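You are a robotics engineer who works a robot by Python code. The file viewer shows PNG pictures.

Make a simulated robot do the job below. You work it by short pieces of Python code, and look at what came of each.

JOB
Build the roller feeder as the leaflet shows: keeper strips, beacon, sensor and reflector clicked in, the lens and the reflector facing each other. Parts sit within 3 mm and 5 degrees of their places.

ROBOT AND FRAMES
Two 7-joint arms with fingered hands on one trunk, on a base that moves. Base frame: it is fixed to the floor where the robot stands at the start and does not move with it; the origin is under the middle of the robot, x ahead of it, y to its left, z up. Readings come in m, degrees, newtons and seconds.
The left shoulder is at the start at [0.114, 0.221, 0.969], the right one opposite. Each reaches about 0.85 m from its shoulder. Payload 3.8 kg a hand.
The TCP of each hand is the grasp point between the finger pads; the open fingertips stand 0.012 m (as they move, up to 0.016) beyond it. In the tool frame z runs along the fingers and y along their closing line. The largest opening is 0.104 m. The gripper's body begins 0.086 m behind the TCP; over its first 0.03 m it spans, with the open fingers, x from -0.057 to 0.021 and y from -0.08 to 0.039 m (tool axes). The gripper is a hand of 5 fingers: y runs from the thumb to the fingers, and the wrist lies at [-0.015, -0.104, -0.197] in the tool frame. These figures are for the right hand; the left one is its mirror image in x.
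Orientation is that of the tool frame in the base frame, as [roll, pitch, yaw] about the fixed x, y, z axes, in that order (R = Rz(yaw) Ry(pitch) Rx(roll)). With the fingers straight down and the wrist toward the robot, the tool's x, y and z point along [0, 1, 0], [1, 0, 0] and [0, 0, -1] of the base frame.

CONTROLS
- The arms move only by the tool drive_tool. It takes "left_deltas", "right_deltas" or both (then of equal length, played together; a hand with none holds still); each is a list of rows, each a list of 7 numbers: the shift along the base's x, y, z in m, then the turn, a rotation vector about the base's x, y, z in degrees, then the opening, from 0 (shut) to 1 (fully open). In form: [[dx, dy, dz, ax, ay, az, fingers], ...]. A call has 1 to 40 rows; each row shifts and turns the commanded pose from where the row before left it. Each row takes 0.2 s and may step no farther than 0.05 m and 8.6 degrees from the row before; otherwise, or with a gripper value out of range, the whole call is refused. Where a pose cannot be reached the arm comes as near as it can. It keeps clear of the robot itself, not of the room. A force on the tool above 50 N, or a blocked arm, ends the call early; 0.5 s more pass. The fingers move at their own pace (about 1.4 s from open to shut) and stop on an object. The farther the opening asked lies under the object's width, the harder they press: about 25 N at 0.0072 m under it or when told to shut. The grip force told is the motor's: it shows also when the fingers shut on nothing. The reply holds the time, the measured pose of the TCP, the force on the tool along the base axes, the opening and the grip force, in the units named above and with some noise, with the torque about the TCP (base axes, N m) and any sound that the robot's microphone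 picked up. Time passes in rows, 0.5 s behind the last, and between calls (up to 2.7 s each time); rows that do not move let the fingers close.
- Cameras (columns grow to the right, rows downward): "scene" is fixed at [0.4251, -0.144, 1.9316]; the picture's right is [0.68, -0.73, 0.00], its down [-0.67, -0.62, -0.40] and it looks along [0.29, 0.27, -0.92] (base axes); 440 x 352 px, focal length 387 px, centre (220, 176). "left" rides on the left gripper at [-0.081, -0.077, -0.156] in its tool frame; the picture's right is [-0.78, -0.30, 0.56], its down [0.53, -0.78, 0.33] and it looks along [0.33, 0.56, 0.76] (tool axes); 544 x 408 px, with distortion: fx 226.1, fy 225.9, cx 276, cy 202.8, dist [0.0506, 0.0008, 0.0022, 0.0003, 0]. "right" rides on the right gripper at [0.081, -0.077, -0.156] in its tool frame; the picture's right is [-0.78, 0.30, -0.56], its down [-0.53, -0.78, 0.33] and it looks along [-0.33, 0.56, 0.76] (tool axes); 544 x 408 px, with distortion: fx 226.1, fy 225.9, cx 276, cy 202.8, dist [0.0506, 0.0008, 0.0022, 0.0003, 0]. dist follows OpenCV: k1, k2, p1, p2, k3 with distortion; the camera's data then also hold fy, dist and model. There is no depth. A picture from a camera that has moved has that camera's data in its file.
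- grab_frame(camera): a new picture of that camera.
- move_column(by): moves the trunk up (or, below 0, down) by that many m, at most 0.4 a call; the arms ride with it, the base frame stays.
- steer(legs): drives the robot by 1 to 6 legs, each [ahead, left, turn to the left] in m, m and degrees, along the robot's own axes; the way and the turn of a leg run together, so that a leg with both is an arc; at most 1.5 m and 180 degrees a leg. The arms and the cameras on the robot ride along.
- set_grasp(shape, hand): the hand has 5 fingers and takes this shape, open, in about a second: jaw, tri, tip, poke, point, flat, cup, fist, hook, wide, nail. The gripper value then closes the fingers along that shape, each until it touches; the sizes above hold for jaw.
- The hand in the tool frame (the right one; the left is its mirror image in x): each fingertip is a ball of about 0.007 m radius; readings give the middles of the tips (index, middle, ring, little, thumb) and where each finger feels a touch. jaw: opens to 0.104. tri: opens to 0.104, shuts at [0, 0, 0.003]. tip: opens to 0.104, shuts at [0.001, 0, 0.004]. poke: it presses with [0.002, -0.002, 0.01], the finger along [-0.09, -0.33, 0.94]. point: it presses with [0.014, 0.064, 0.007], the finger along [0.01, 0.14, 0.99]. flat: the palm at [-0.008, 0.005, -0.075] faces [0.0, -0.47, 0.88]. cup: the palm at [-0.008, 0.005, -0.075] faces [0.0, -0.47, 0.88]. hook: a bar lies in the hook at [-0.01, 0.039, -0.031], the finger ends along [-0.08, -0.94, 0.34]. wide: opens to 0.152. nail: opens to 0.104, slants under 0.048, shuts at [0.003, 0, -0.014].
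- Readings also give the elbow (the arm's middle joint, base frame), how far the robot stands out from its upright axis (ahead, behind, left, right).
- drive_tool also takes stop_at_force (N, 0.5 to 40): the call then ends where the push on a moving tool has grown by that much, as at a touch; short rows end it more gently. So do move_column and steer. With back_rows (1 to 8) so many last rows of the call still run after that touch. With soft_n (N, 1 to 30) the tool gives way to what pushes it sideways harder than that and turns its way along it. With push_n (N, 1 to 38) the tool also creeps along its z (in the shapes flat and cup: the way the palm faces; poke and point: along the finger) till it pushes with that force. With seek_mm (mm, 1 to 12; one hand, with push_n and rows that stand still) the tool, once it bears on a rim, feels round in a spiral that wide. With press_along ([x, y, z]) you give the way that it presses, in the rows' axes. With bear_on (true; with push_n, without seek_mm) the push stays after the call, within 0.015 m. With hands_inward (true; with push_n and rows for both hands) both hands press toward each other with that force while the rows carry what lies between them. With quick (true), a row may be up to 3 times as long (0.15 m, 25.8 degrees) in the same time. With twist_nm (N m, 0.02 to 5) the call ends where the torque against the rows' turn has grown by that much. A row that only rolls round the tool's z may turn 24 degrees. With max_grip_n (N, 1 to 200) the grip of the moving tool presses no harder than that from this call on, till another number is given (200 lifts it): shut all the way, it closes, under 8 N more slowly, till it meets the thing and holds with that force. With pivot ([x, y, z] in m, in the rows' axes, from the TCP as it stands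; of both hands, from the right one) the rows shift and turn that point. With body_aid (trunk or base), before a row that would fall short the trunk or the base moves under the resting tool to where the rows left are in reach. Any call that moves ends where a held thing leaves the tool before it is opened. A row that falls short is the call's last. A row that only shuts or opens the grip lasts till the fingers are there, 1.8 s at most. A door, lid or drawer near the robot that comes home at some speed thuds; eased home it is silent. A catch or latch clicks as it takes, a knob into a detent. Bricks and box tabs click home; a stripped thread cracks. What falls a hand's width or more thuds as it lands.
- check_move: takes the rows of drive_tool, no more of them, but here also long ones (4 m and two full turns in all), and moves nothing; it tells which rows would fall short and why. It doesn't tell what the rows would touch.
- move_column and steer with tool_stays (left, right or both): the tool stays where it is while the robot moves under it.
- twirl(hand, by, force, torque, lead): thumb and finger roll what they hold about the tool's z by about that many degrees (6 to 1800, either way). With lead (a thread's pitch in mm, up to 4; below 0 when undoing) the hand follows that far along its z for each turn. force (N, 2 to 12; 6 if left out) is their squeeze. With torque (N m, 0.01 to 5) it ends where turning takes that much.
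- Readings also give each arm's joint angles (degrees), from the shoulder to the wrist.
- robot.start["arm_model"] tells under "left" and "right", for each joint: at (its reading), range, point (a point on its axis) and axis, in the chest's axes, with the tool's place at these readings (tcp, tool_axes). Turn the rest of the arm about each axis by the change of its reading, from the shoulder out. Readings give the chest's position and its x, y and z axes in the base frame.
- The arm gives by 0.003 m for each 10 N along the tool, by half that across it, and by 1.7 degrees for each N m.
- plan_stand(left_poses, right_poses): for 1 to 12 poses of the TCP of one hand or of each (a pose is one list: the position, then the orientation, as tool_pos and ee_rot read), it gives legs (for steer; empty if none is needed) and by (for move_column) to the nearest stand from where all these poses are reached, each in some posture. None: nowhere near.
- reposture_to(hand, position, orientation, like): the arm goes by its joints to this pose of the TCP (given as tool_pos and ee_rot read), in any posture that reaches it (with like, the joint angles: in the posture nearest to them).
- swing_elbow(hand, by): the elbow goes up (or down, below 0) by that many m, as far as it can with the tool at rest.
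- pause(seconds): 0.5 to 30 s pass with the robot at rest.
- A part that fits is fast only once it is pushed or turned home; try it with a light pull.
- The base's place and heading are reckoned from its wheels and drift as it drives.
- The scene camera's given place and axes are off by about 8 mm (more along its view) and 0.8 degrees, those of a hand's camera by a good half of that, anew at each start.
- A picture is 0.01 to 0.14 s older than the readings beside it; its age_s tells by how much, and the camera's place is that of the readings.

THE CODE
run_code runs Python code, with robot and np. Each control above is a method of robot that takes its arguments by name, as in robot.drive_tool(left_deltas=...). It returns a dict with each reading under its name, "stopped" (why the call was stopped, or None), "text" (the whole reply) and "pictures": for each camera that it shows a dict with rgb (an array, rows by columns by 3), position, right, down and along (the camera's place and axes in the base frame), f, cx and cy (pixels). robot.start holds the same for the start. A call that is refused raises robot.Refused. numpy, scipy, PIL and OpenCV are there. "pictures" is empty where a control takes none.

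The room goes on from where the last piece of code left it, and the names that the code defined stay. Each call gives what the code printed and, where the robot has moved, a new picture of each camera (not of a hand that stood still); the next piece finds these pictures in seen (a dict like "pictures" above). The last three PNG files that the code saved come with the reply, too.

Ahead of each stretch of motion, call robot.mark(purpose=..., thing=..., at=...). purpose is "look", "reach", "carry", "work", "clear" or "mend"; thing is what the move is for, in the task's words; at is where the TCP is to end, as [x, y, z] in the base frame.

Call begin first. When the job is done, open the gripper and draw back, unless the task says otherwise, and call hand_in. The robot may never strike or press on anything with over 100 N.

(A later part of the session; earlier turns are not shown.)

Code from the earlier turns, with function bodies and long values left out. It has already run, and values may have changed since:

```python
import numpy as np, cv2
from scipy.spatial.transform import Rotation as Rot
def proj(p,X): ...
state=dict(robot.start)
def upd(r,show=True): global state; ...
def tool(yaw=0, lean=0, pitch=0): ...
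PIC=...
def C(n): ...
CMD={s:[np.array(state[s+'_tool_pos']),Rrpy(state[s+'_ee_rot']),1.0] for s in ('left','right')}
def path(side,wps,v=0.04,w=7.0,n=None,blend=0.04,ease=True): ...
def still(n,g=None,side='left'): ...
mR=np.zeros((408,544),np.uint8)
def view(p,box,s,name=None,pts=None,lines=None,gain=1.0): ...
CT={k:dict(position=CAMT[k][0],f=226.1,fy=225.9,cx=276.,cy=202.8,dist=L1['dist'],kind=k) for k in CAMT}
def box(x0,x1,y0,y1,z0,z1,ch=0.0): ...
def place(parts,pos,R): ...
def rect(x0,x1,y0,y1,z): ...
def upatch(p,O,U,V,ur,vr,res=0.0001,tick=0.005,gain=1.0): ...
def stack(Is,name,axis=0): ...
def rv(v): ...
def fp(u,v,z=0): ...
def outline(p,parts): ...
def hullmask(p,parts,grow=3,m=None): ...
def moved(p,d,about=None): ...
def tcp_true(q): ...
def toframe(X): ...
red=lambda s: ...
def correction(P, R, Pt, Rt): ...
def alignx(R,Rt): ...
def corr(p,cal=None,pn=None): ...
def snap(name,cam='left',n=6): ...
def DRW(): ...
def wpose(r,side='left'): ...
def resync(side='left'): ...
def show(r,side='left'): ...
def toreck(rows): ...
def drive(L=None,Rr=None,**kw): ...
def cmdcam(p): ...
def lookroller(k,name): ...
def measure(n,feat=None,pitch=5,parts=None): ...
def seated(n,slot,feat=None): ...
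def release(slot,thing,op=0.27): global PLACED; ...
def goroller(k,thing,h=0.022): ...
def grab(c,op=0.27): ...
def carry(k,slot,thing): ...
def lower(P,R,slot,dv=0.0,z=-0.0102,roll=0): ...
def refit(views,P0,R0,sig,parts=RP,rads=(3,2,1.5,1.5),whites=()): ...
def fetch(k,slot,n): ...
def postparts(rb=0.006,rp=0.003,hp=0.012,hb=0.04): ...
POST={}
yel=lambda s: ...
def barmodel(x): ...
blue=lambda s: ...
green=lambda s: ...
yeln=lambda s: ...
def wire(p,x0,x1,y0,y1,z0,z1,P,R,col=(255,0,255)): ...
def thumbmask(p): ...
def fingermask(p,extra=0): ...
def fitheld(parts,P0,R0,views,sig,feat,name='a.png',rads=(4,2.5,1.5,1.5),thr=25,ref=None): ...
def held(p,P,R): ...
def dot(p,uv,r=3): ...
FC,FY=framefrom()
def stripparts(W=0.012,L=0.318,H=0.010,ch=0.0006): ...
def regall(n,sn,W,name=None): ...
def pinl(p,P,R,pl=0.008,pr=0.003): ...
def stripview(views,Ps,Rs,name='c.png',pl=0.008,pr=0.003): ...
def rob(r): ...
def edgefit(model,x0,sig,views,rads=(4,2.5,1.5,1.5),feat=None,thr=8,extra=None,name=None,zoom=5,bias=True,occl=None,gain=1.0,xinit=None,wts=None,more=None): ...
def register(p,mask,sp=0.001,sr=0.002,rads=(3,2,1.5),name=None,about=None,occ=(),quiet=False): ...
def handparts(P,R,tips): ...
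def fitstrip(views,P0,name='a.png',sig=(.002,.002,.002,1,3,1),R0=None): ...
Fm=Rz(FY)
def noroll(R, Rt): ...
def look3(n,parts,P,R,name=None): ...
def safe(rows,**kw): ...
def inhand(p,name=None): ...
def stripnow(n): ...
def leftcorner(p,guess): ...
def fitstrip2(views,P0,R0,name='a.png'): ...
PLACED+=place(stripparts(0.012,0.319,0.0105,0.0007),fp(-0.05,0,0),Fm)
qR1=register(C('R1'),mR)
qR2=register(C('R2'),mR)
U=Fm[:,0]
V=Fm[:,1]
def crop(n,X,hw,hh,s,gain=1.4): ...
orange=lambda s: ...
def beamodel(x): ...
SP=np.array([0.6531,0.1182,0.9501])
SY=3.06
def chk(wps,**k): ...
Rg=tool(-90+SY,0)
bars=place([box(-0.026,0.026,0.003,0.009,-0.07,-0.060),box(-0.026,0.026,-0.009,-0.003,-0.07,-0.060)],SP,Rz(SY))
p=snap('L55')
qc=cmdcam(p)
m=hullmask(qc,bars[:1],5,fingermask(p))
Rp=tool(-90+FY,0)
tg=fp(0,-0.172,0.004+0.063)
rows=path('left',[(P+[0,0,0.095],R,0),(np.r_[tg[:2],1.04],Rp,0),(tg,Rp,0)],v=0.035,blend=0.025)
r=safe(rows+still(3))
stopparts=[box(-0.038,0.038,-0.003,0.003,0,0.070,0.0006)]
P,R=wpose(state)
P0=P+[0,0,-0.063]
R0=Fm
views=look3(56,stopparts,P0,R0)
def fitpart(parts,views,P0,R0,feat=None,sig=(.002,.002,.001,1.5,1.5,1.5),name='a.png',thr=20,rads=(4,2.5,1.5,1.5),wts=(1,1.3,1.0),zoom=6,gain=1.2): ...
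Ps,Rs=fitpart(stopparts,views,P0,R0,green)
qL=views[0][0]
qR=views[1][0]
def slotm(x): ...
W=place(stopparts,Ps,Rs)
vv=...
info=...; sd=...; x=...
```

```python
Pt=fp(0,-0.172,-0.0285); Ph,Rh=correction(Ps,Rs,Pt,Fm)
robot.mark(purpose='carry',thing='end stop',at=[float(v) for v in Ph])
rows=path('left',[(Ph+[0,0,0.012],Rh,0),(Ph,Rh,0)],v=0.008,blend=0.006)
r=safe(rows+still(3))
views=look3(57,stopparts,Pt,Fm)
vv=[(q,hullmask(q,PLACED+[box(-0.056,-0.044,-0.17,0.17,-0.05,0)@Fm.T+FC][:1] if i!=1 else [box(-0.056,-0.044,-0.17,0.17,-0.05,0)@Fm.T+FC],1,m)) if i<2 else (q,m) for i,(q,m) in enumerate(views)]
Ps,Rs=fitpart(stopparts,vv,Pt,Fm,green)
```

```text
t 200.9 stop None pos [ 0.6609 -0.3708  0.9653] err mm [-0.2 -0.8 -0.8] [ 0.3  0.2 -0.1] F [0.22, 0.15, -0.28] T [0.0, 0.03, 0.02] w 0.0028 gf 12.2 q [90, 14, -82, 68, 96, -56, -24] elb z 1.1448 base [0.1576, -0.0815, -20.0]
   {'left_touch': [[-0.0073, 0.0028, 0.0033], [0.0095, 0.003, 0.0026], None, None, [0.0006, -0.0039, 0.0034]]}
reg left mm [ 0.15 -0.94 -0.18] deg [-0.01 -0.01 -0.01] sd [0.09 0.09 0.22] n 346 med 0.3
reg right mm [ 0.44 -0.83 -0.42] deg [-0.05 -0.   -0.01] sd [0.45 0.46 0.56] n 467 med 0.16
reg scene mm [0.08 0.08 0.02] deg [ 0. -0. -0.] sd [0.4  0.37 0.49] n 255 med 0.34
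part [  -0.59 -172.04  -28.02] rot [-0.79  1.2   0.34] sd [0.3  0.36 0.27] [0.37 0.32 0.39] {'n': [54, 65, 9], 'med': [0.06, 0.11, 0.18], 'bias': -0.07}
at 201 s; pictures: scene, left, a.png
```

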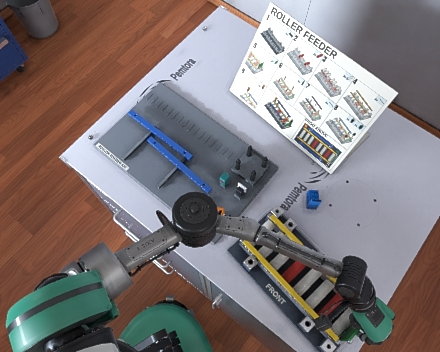

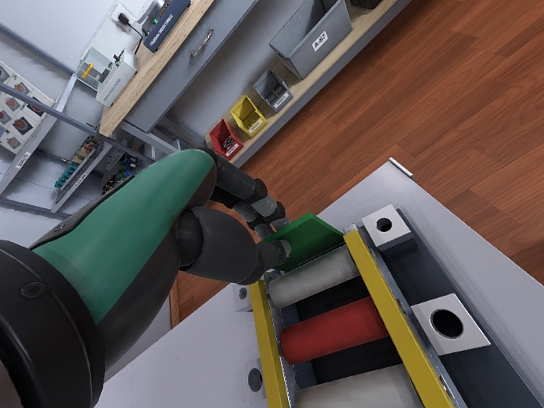

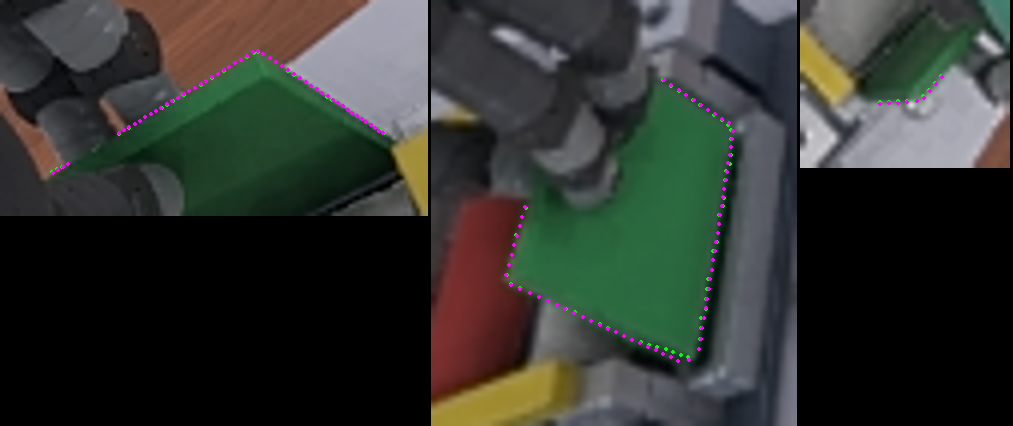

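```python
wallF=box(-0.056,-0.044,-0.168,0.168,-0.05,0)@Fm.T+FC
vv=[(views[0][0],hullmask(views[0][0],PLACED,0,views[0][1])),(views[1][0],views[1][1]),views[2]]
Ps2,Rs2=fitpart(stopparts,vv,Ps,Rs,green,rads=(2,1.5,1.5),thr=12,zoom=8,gain=1.5)
qL=views[0][0]; qR=views[1][0]
sl=slotm([0,-0.172,-0.032,0.0772,0.0073])[0]; sl=sl[[0,1,2,3,0]]
stack([view(qL,(250,200,370,290),8,lines=wire(qL,-0.038,0.038,-0.003,0.003,0,0.07,Ps2,Rs2)+[(proj(qL,sl),(0,255,255))],gain=1.8),view(qR,(140,250,210,340),8,lines=wire(qR,-0.038,0.038,-0.003,0.003,0,0.07,Ps2,Rs2)+[(proj(qR,sl),(0,255,255))],gain=1.5)],'b.png',1)
```

```text
part [  -0.64 -172.13  -27.99] rot [-0.88  1.25  0.32] sd [0.29 0.35 0.27] [0.36 0.31 0.37] {'n': [67, 66, 11], 'med': [0.07, 0.11, 0.17], 'bias': -0.07}
at 201 s; pictures: a.png, b.png
```

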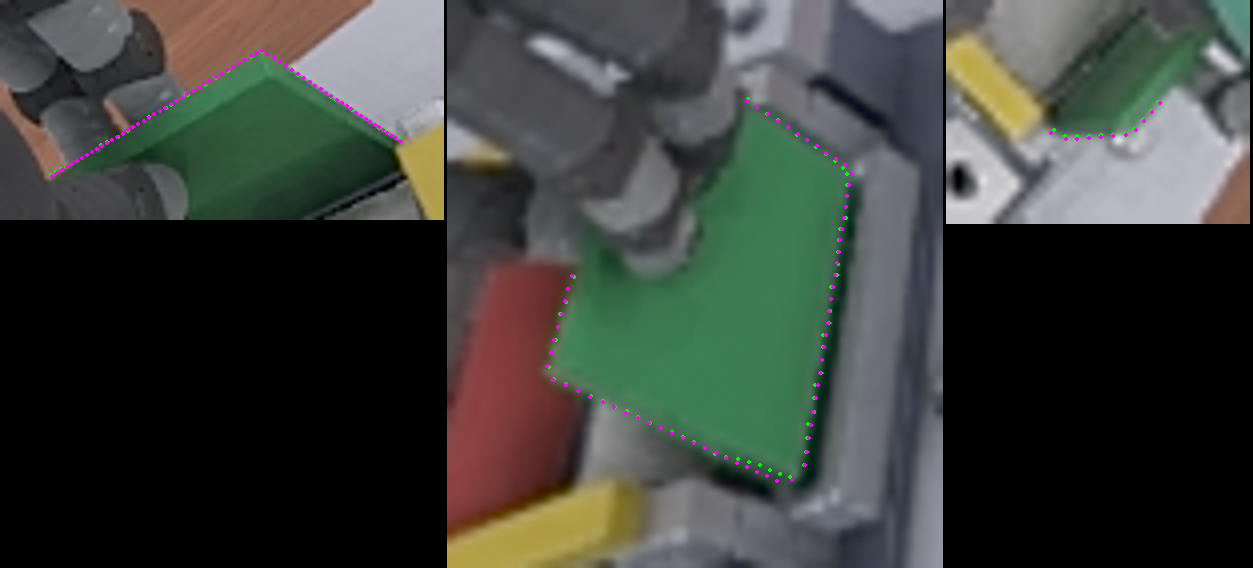

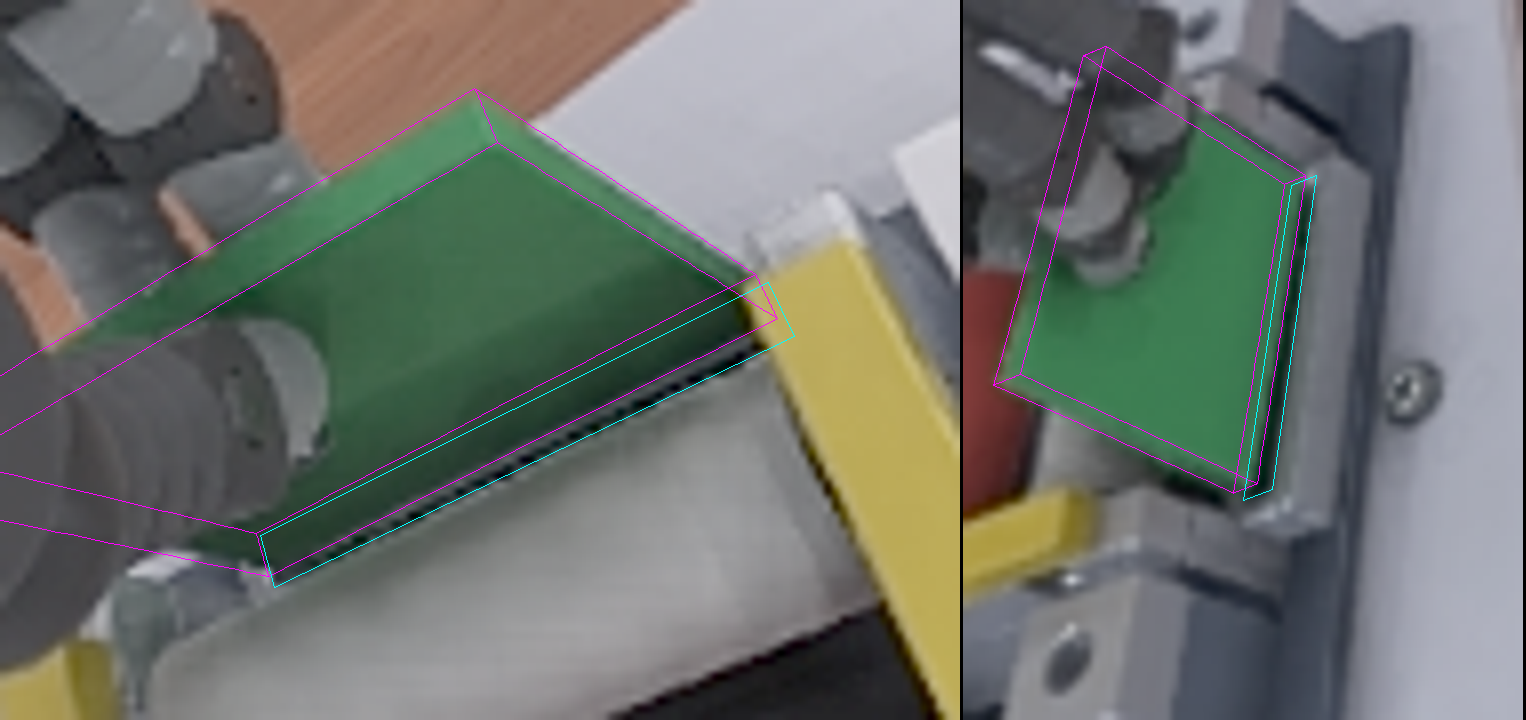

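```python
Pt=fp(-0.0001,-0.172,-0.030); Ph,Rh=correction(Ps2,Rs2,Pt,Fm@rv([-0.3,0.4,0.1]))
robot.mark(purpose='carry',thing='end stop',at=[float(v) for v in Ph+[0,0,-0.02]])
rows=path('left',[(Ph,Rh,0)],n=2,ease=False)+[[0,0,-0.0015,0,0,0,0]]*3+[[0,0,-0.003,0,0,0,0]]*4+[[0,0,-0.0015,0,0,0,0]]*6
r=safe(rows,stop_at_force=4)
print(toframe(wpose(r)[0])*1000)
```

```text
t 202.8 stop stopped in row 7 (left hand): the force on the tool changed by as much as was asked; the commanded pose now lies on the row's line, as far along as the tool got pos [ 0.6595 -0.3708  0.9596] err mm [-1.1 -0.4 21. ] [0.1 0.2 0.1] F [2.1, 0.7, 1.4] T [-0.03, -0.02, -0.01] w 0.0028 gf 11.9 q [90, 14, -83, 68, 95, -56, -23] elb z 1.1427 base [0.1577, -0.0815, -20.0]
   {'left_touch': [[-0.0081, 0.002, 0.0029], [0.0092, 0.0035, 0.0031], None, None, [0.0008, -0.004, 0.0033]], 'stopped in row 7 (left hand)': "the force on the tool changed by as much as was asked; the commanded pose now lies on the row's line, as far along as the tool got"}
[  -1.0867 -172.504    29.5403]
at 203 s; pictures: scene, left
```

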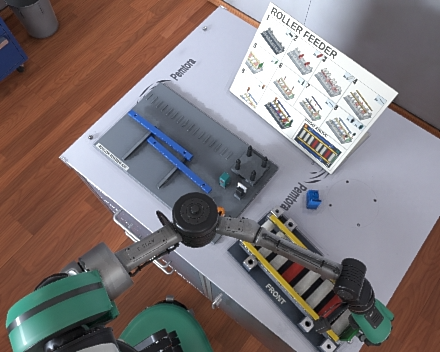

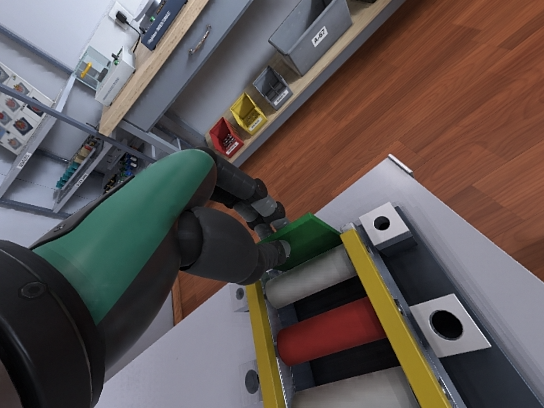

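```python
CMD['left'][0]=np.r_[CMD['left'][0][:2],wpose(state)[0][2]+0.0005]
P0=fp(0,-0.172,-0.0335)
views=look3(58,stopparts,P0,Fm)
holder=[box(-0.0436,0.0436,-0.1807,-0.1757,-0.05,-0.032)@Fm.T+FC, box(-0.0436,-0.0386,-0.1807,-0.1633,-0.05,-0.032)@Fm.T+FC]
vv=[(views[0][0],hullmask(views[0][0],PLACED,0,views[0][1])),(views[1][0],hullmask(views[1][0],holder,0,views[1][1])),views[2]]
Ps2,Rs2=fitpart(stopparts,vv,P0,Fm,green,rads=(3,2,1.5,1.5),thr=12,zoom=8,gain=1.5)
qL=views[0][0]; qR=views[1][0]
stack([view(qL,(250,200,370,290),8,lines=wire(qL,-0.038,0.038,-0.003,0.003,0,0.07,Ps2,Rs2)+[(proj(qL,sl),(0,255,255))],gain=1.8),view(qR,(140,250,210,340),8,gain=1.5)],'b.png',1)
r=upd(robot.grab_frame(camera='scene'),False) if False else None
```

```text
reg left mm [-0.21 -0.42  0.2 ] deg [-0.   -0.01 -0.  ] sd [0.09 0.08 0.22] n 367 med 0.27
reg right mm [ 0.43 -0.85 -0.45] deg [-0.05  0.   -0.01] sd [0.46 0.47 0.56] n 453 med 0.16
reg scene mm [ 0.05 -0.03  0.02] deg [-0. -0. -0.] sd [0.41 0.38 0.49] n 232 med 0.32
part [   0.11 -172.38  -32.81] rot [-0.62  0.09  0.14] sd [0.38 0.45 0.33] [0.44 0.41 0.46] {'n': [65, 42, 13], 'med': [0.07, 0.1, 0.13], 'bias': -0.05}
at 203 s; pictures: a.png, b.png
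```

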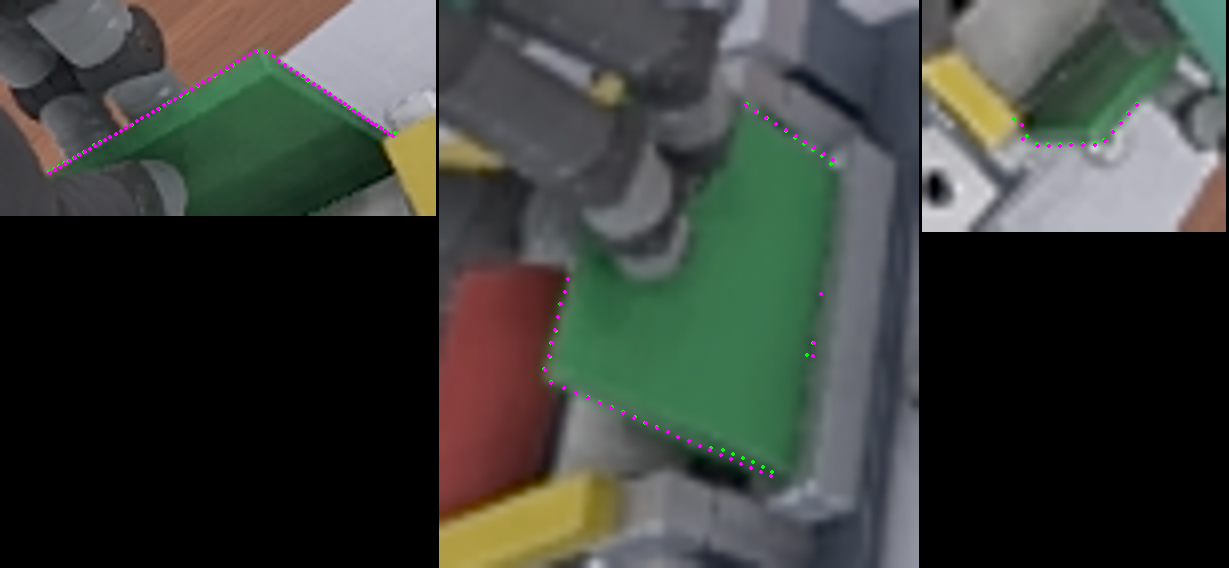

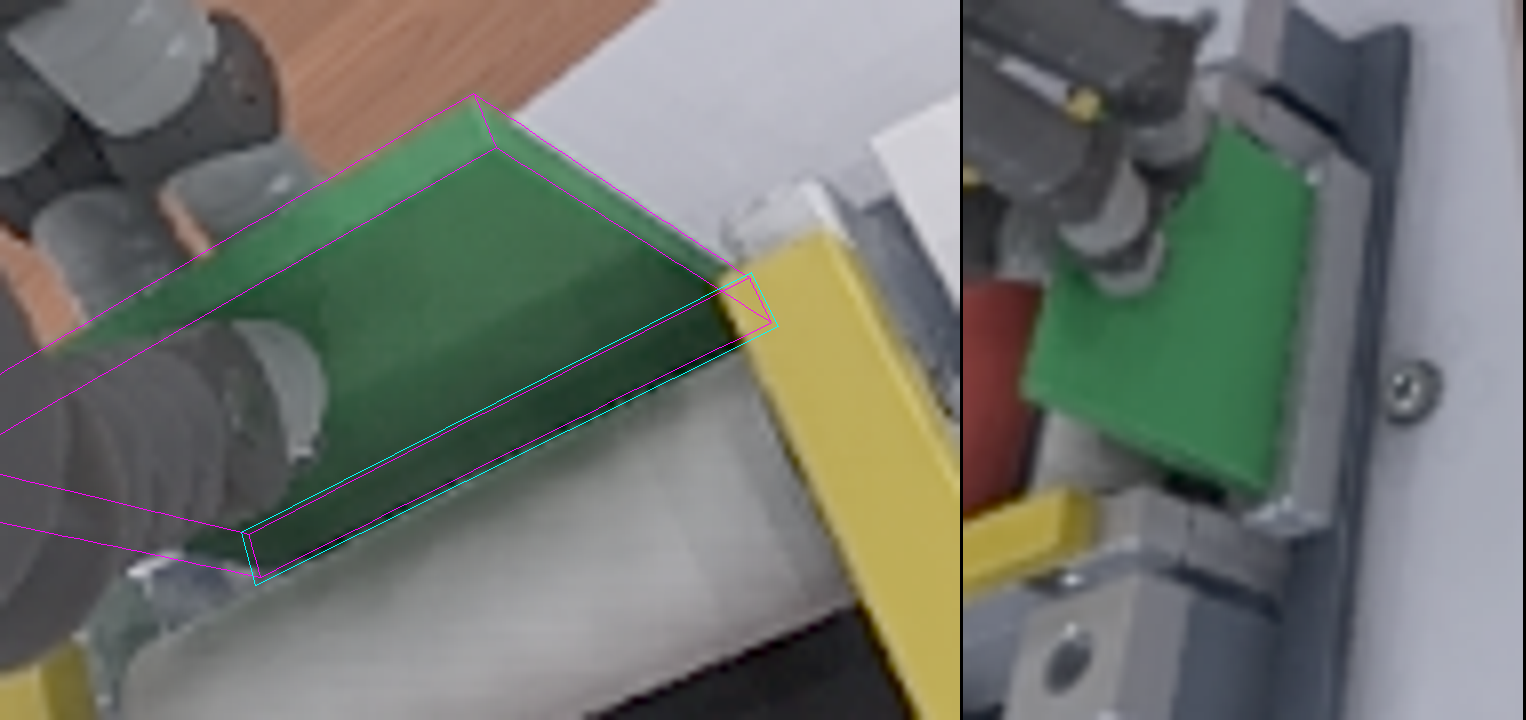

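```python
r=upd(robot.pause(seconds=0.6),False); show(r); print(toframe(wpose(r)[0])*1000)
print(r['text'][:600])
```

```text
t 203.4 stop None pos [ 0.6595 -0.3708  0.9596] err mm [-1.1 -0.4 -0.5] [0.1 0.2 0.1] F [1.12, -0.18, 1.07] T [0.01, 0.0, 0.02] w 0.0028 gf 11.8 q [90, 14, -83, 68, 95, -56, -23] elb z 1.1427 base [0.1576, -0.0815, -20.0]
   {'left_touch': [[-0.0074, 0.0015, 0.0028], [0.0091, 0.0028, 0.0034], None, None, [0.0014, -0.0039, 0.0023]]}
[  -1.0867 -172.504    29.5403]
clock: 203.4
left_tool_pos: [0.6602, -0.3699, 0.9596]
left_ee_rot: [178.0, -0.8, -3.0]
left_wrist_force: [0.3, 0.1, 2.2]
left_mean force: [1.12, -0.18, 1.07]
left_wrist_torque: [0.01, 0.0, 0.02]
left_width: 0.0028
left_grasp_force: 11.8
left_shape: tri
left_fingertips: [[-0.0084, 0.0061, 0.0029], [0.0085, 0.0077, 0.0026], [0.0249, -0.0036, -0.0663], [0.0375, -0.0059, -0.0694], [0.0014, -0.0087, 0.0035]]
left_touch: [[-0.0074, 0.0015, 0.0028], [0.0091, 0.0028, 0.0034], -, -, [0.0014, -0.0039, 0.0023]]
left_joint angles: [89.5, 13.6, -82.9, 68.4, 95.2, -55.7, -22.9]
left_elbow: [0.5596, 0.0488,
at 203 s; pictures: scene
```

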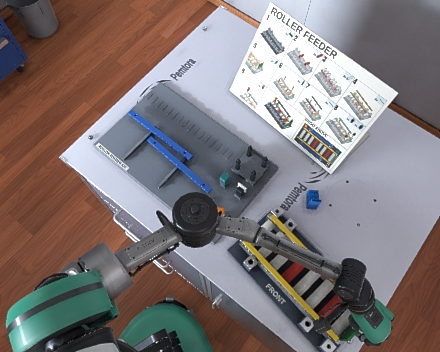

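```python
P,R,g=CMD['left']
robot.mark(purpose='carry',thing='end stop',at=[float(v) for v in P+[0.001,0,-0.017]])
rows=[[*(Fm@[0.001,0.0002,0]).tolist(),0,0,0,0]]+[[0,0,-0.0015,0,0,0,0]]*2+[[0,0,-0.003,0,0,0,0]]*3+[[0,0,-0.0015,0,0,0,0]]*8
r=safe(rows,stop_at_force=5)
print(toframe(wpose(r)[0])*1000)
```

```text
t 206.2 stop stopped in row 11 (left hand): the force on the tool changed by as much as was asked; the commanded pose now lies on the row's line, as far along as the tool got pos [ 0.6603 -0.3718  0.9458] err mm [-1.3 -1.5  9.7] [0.1 0.2 0.1] F [0.4, -0.3, 1.3] T [0.02, -0.02, 0.01] w 0.0024 gf 12.2 q [88, 13, -83, 68, 94, -55, -24] elb z 1.1341 base [0.1577, -0.0815, -20.0]
   {'left_touch': [[-0.0085, 0.0023, 0.0048], [0.0088, 0.0037, 0.0024], None, None, [-0.0002, -0.004, 0.0022]], 'stopped in row 11 (left hand)': "the force on the tool changed by as much as was asked; the commanded pose now lies on the row's line, as far along as the tool got"}
[  -0.1951 -173.4233   15.7403]
at 206 s; pictures: scene, left
```

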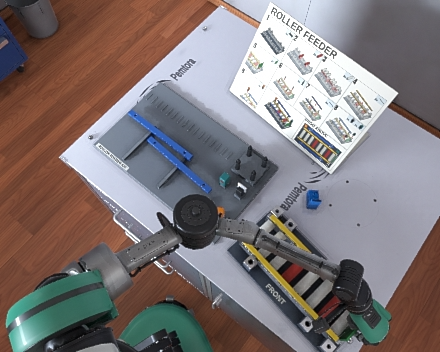

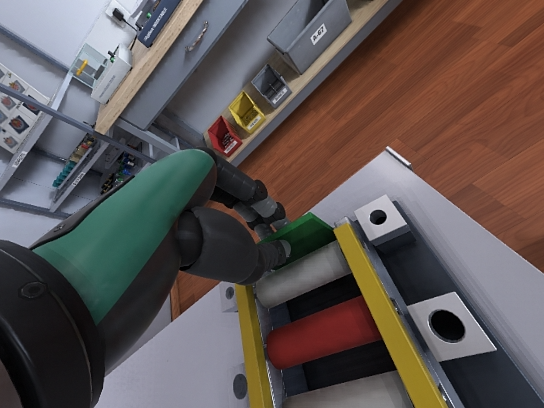

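```python
CMD['left'][0]=np.r_[CMD['left'][0][:2],wpose(state)[0][2]]
P0=fp(0,-0.172,-0.0465)
views=look3(59,stopparts,P0,Fm)
holder=[box(-0.0436,0.0436,-0.1807,-0.1757,-0.05,-0.032)@Fm.T+FC, box(-0.0436,-0.0386,-0.1807,-0.1633,-0.05,-0.032)@Fm.T+FC]
vv=[(views[0][0],hullmask(views[0][0],PLACED,0,views[0][1])),(views[1][0],hullmask(views[1][0],holder,2,views[1][1])),views[2]]
Ps2,Rs2=fitpart(stopparts,vv,P0,Fm,green,rads=(3,2,1.5,1.5),thr=12,zoom=8,gain=1.5)
qR=views[1][0]
stack([upatch(q,fp(0,-0.1807,0),U,[0,0,1],(-0.055,0.055),(-0.065,-0.02),res=0.0001,gain=1.5) for q in [qR2,qR]],'b.png',0)
```

```text
reg left mm [ 0.78 -0.69 -0.82] deg [-0.01 -0.02  0.02] sd [0.09 0.07 0.18] n 426 med 0.33
reg right mm [ 0.49 -0.95 -0.52] deg [-0.04 -0.   -0.01] sd [0.47 0.48 0.58] n 376 med 0.16
reg scene mm [ 0.12 -0.09  0.04] deg [-0. -0. -0.] sd [0.4  0.38 0.49] n 226 med 0.3
part [   1.1  -172.22  -47.56] rot [ 0.1  -0.48  0.33] sd [0.56 0.71 0.42] [0.64 0.57 0.51] {'n': [58, 25, 11], 'med': [0.05, 0.1, 0.1], 'bias': -0.05}
at 206 s; pictures: a.png, b.png
```

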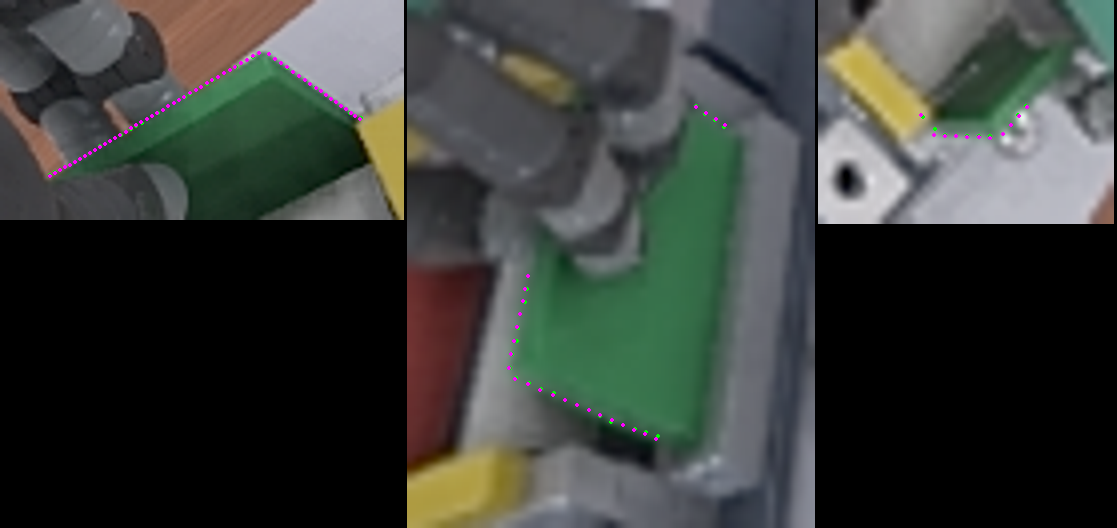

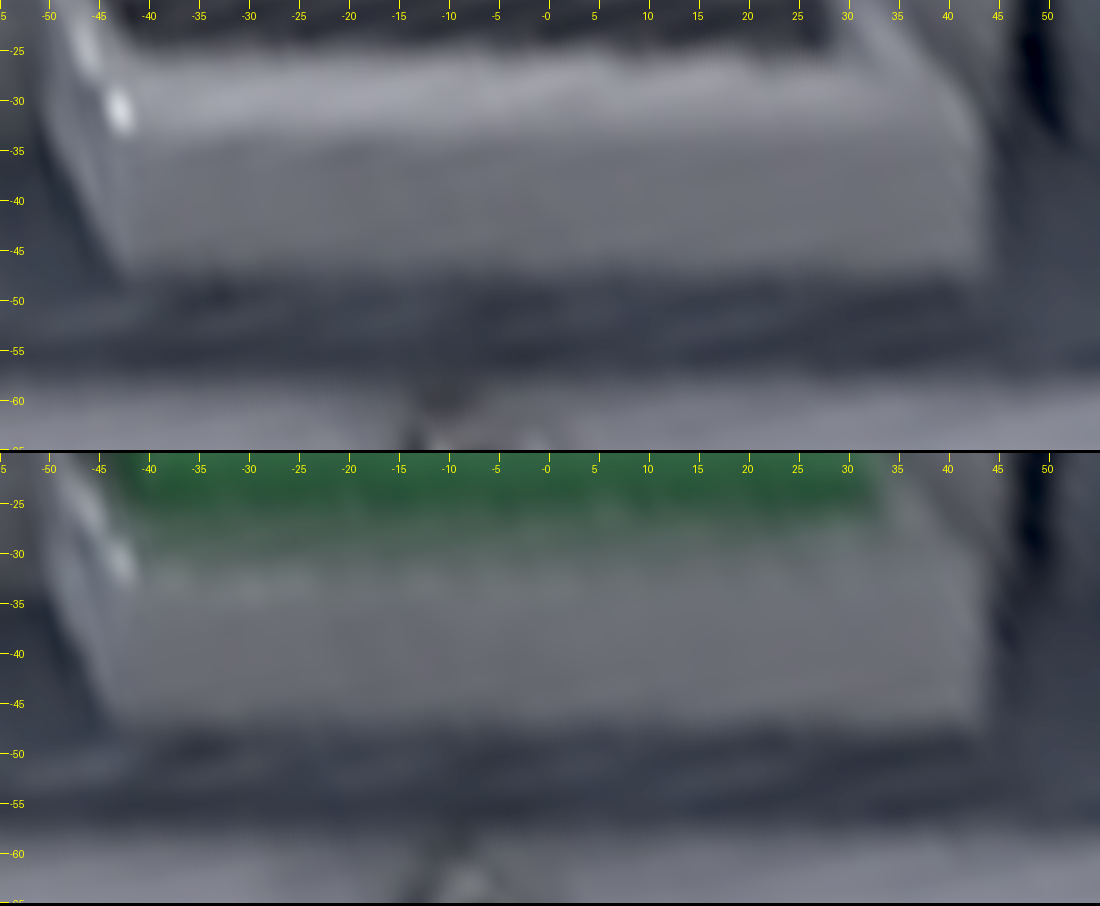

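```python
PLACED+=place(stopparts,fp(0,-0.172,-0.047),Fm)
print(POST)
for n in ['L53','L40','L34','L36','L1','L0','R0','R1']:
    print(n,C(n)['position'].round(3))
stack([view(C('L53'),(10,20,200,220),5,gain=1.0),view(C('L34'),(0,0,300,230),4,gain=1.0)],'a.png',1)
stack([crop('L23',[0.83,0.1,0.92],70,70,6),crop('L54',[0.83,0.1,0.92],70,70,6)],'b.png',1)
```

```text
{'post_FL': array([0.8027, 0.1263, 0.9491, 0.0068, 0.0034, 0.0134]), 'post_FR': array([0.8056, 0.0716, 0.9491, 0.0069, 0.0033, 0.0135]), 'post_BL': array([0.8575, 0.1292, 0.9489, 0.0068, 0.0034, 0.0135]), 'post_BR': array([0.8605, 0.0744, 0.9491, 0.0069, 0.0034, 0.0133])}
L53 [ 0.544 -0.263  1.092]
L40 [ 0.541 -0.261  1.107]
L34 [ 0.641 -0.275  1.112]
L36 [ 0.641 -0.274  1.092]
L1 [ 0.653 -0.051  1.315]
L0 [0.448 0.201 1.315]
R0 [ 0.4   -0.066  1.362]
R1 [ 0.517 -0.286  1.363]
at 206 s; pictures: b.png
```

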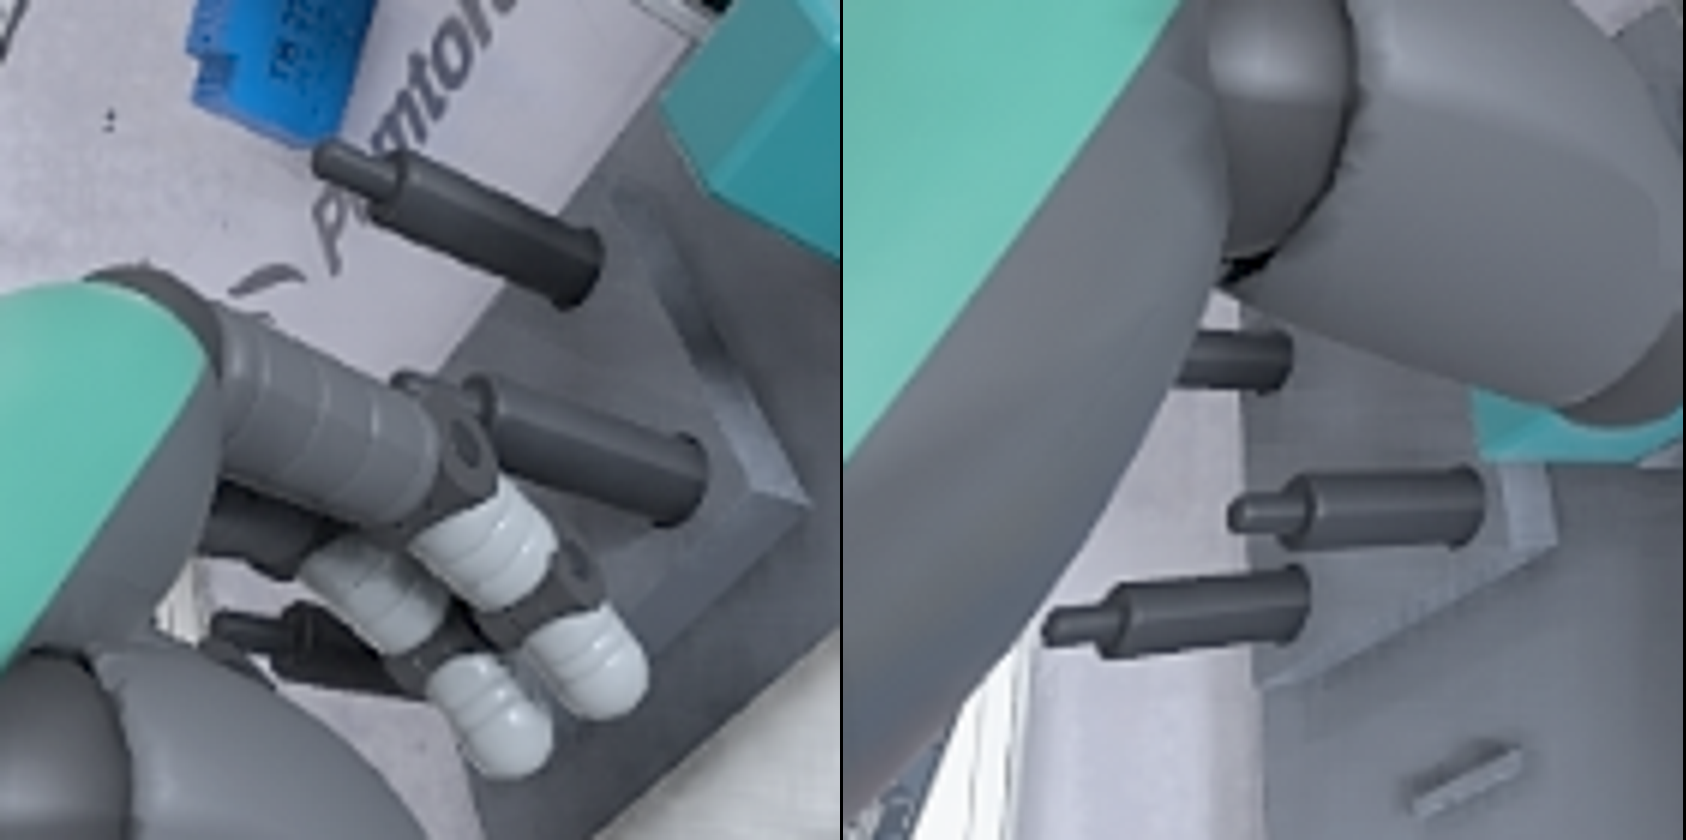

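```python
view(C('L34'),(0,0,300,230),5,'a.png')
view(C('L36'),(60,30,230,170),9,'c.png')
```

```text
at 206 s; pictures: a.png, c.png
```

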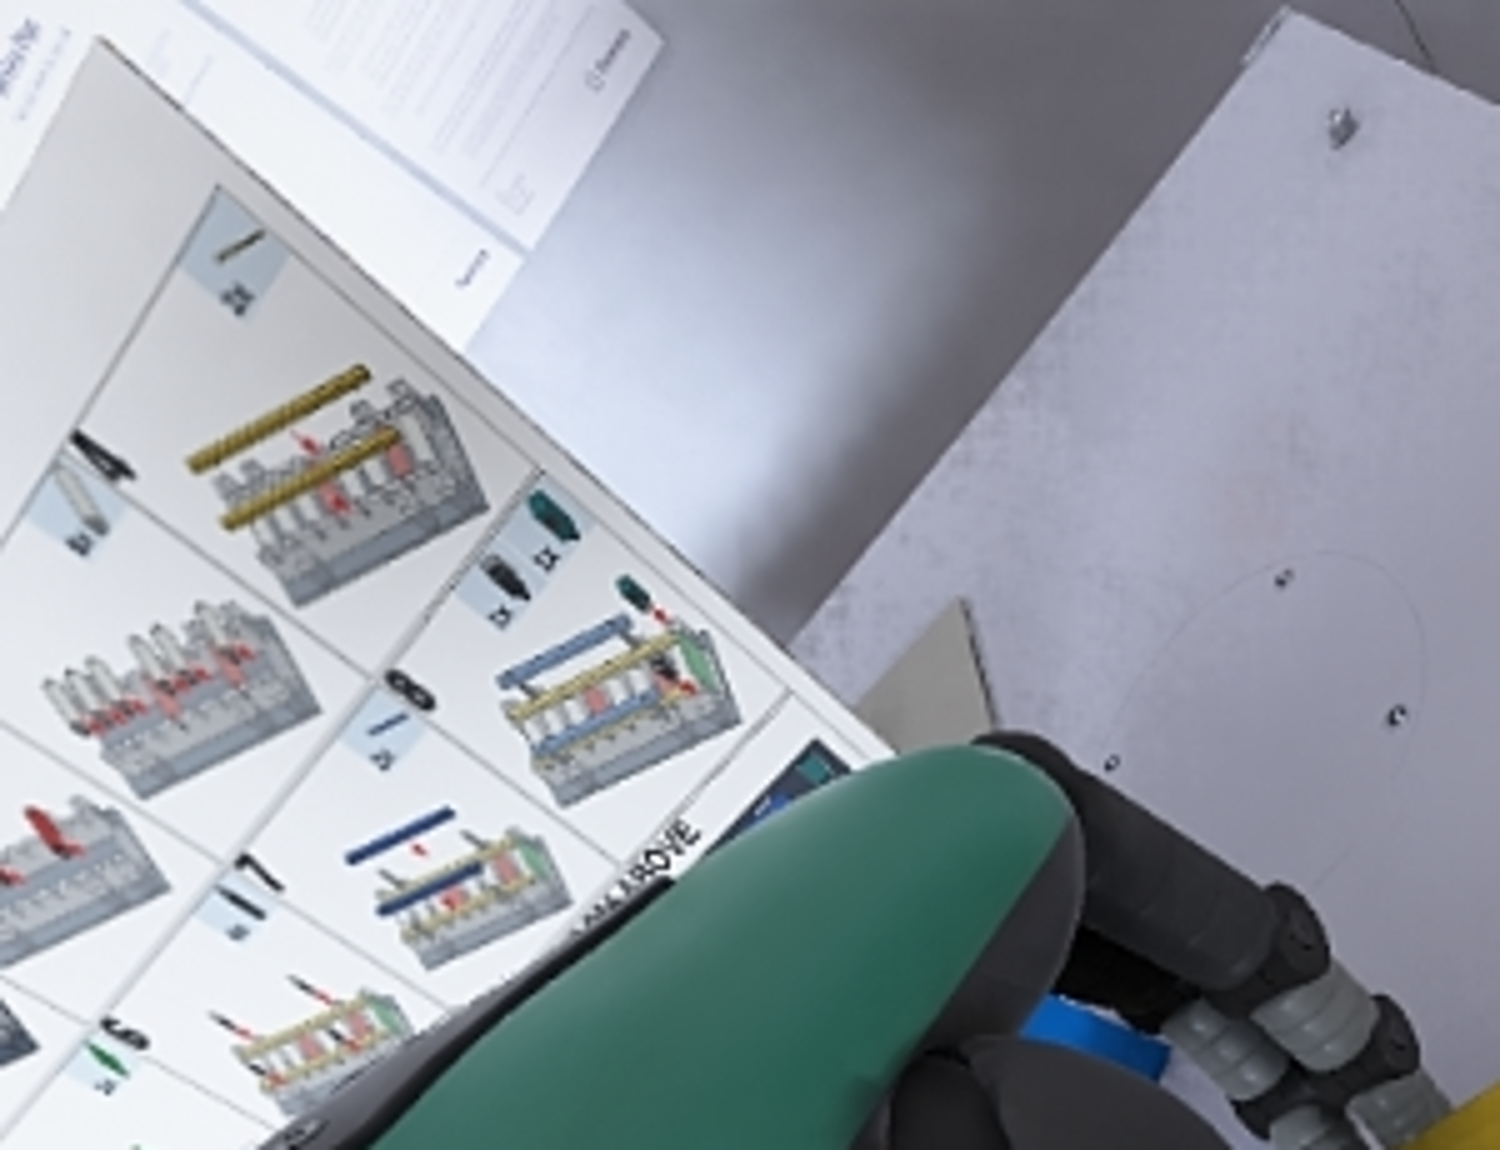

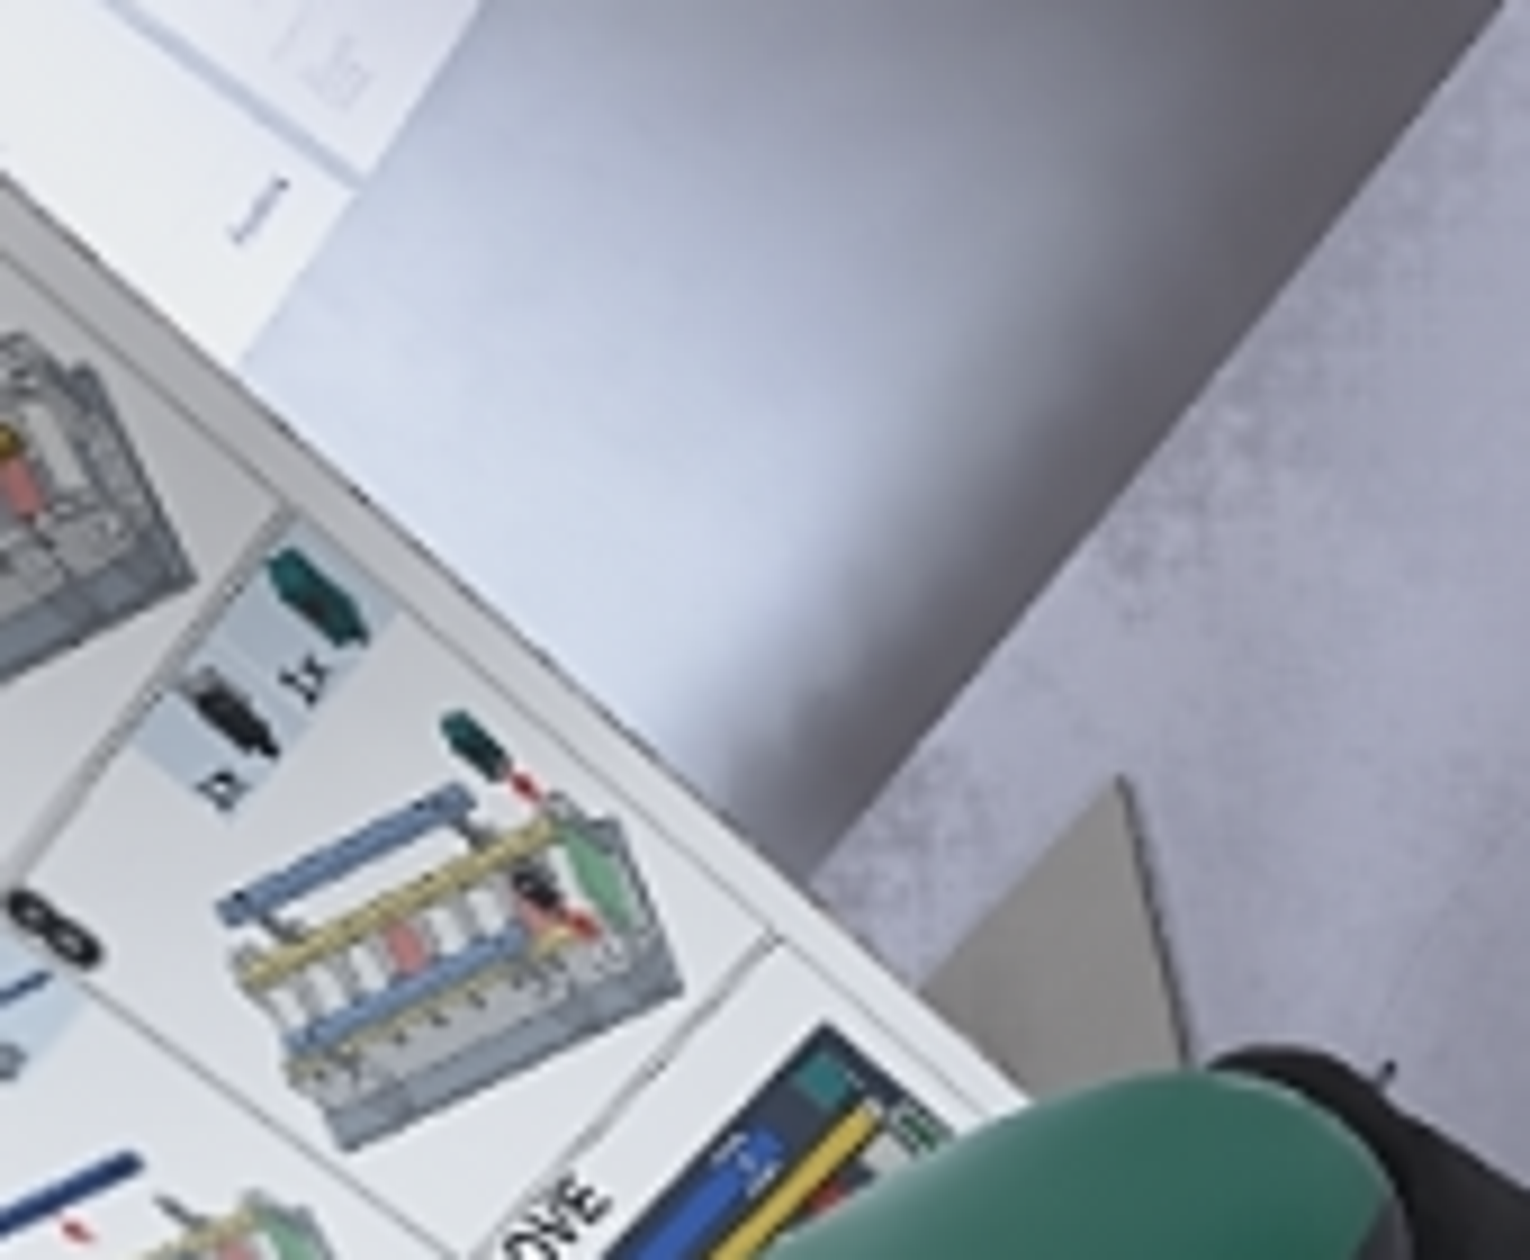

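```python
P,R,g=CMD['left']
robot.mark(purpose='clear',thing='end stop',at=[float(P[0]),float(P[1]),0.99])
r=drive([[0,0,0,0,0,0,0.13]])
P,R,g=CMD['left']
Rq=tool(-85,0)
pp=POST['post_FR'][:3]+[0.0006,-0.0004,0]; tg=np.r_[pp[:2]+[0.0015,-0.0005],0.9335]
robot.mark(purpose='reach',thing='post',at=[float(v) for v in tg])
rows=path('left',[(P+[0,0,0.06],R,0.13),(tg+[0,0,0.075],Rq,0.19),(tg+[0,0,0.02],Rq,0.19)],v=0.04,blend=0.03)
CM=[c.copy() if hasattr(c,'copy') else c for c in CMD['left']]
rows=rows+[[0,0,-0.008,0,0,0,0.19],[0,0,-0.007,0,0,0,0.19],[0,0,-0.005,0,0,0,0.19]]
print(len(rows)); r=safe(rows+still(2,0.19))
p=snap('L60'); qc=cmdcam(p)
PP=postparts(0.0069,0.0034,0.0135,0.040)
view(qc,(200,170,380,330),7,'a.png',lines=outline(qc,place(PP,pp,np.eye(3))),gain=1.5)
print(r['left_fingertips'])
```

```text
t 207.7 stop None pos [ 0.6605 -0.3703  0.945 ] err mm [-1.1  0.  -0.8] [0.1 0.2 0.1] F [0.03, -0.02, 0.79] T [-0.02, 0.0, 0.0] w 0.0136 gf 0.2 q [88, 13, -83, 68, 94, -55, -24] elb z 1.1341 base [0.1577, -0.0815, -20.0]
19
t 212.1 stop None pos [0.8078 0.0723 0.9313] err mm [ 0.1  1.6 -2.2] [ 0.1 -0.1 -0.1] F [-0.28, -0.35, 0.05] T [-0.04, 0.02, 0.0] w 0.0193 gf 0.0 q [80, 63, -73, 69, 115, -72, -65] elb z 1.1357 base [0.1577, -0.0815, -20.0]
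[[-0.0089, 0.0163, 0.0043], [0.0081, 0.0167, 0.0035], [0.0249, -0.0073, -0.0557], [0.0352, -0.009, -0.0621], [0.0002, -0.0165, 0.0026]]
at 212 s; pictures: scene, left, a.png
```

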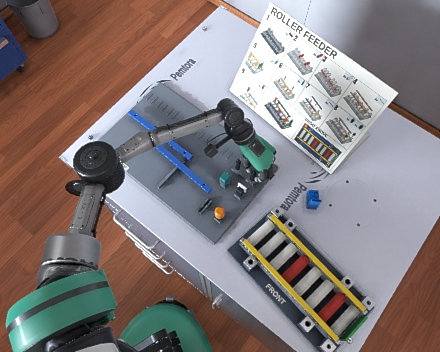

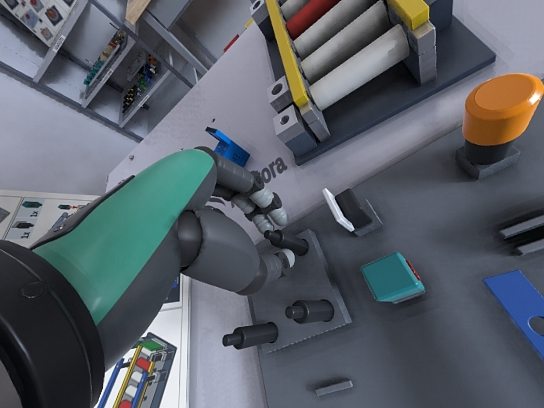

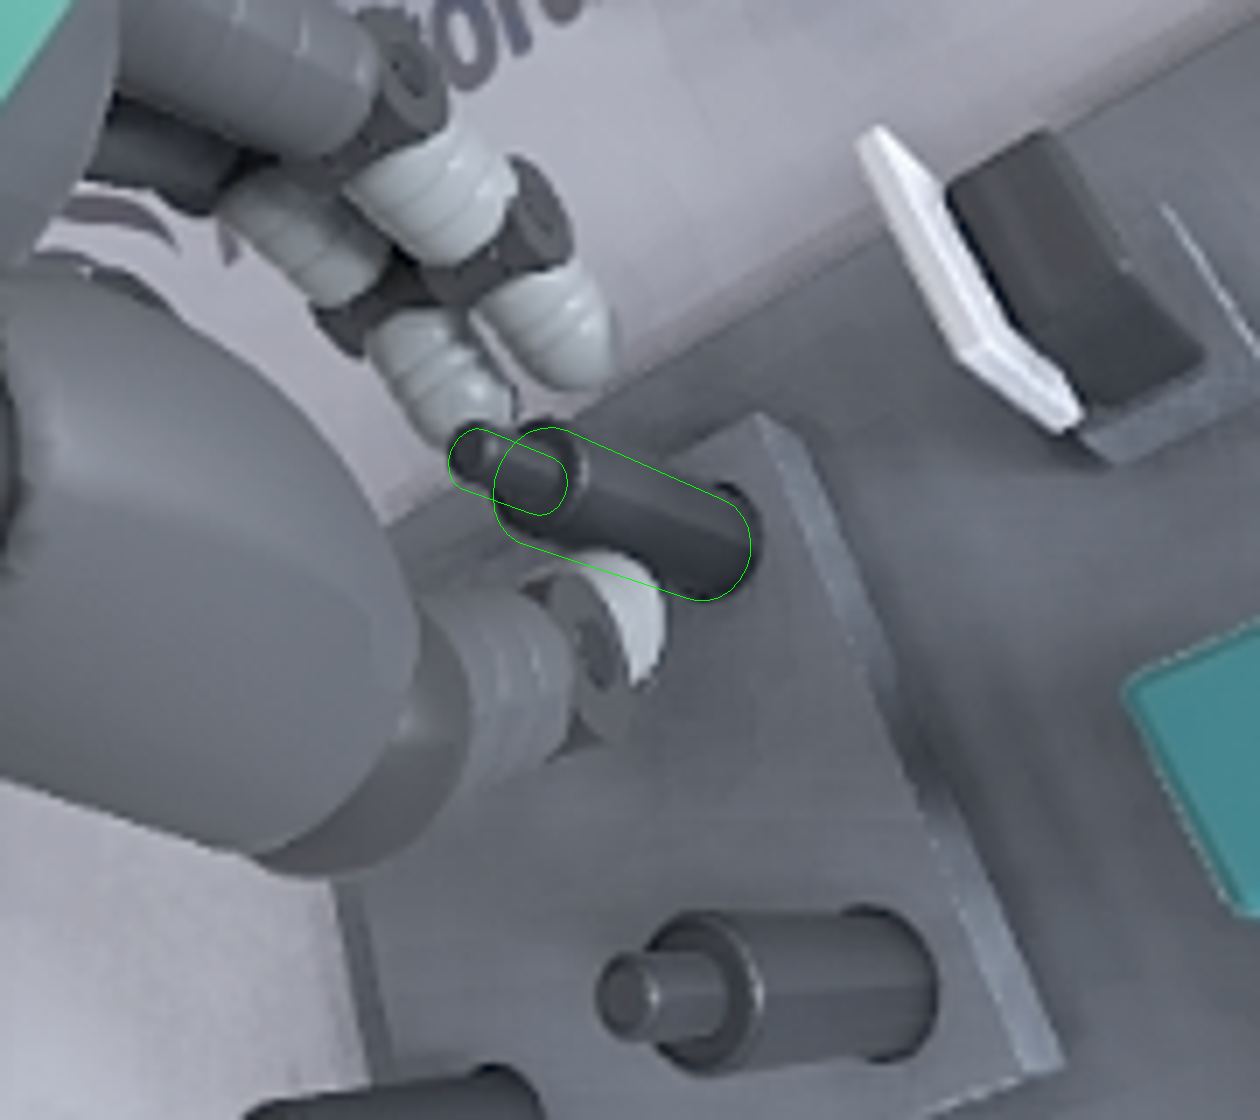

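```python
PT={k[5:]:v[:3]+[0.0006,-0.0004,0] for k,v in POST.items()}
def fitposts(p,names,target,name='a.png'):
    qc=cmdcam(p); m=thumbmask(p); P,R=CMD['left'][:2]
    u=proj(corr(CT['left']),p['state']['left_fingertips'][4])[0]; cv2.circle(m,tuple(np.int32(u.round()+[2,1])),14,1,-1)
    PPs=postparts(0.007,0.0035,0.0135,0.032)
    def model(x): return sum([place(PPs,PT[n]+x[:3],np.eye(3)) for n in names],[])
    for n in names:
        b=proj(qc,PT[n]+[0,0,-0.052])[0]; cv2.circle(m,tuple(np.int32(b.round())),11,1,-1)
    x,sd,info=edgefit(model,[0,0,0],[.003,.003,.002],[(qc,m)],rads=(3,2,1.5,1.5),thr=10,name=name,zoom=7,gain=1.5)
    e=R.T@(PT[target]+x-P); print('shift',(x*1000).round(2),(sd*1000).round(2),info,'post top in tool',(e*1000).round(2)); return PT[target]+x
X=fitposts(PIC['L60'],['FR','FL','BL'],'FR')
```

```text
shift [-0.91 -0.53  1.35] [0.2  0.06 0.31] {'n': [141], 'med': [0.14], 'bias': -0.04} post top in tool [ -2.41  -0.18 -17.  ]
at 212 s; pictures: a.png
```

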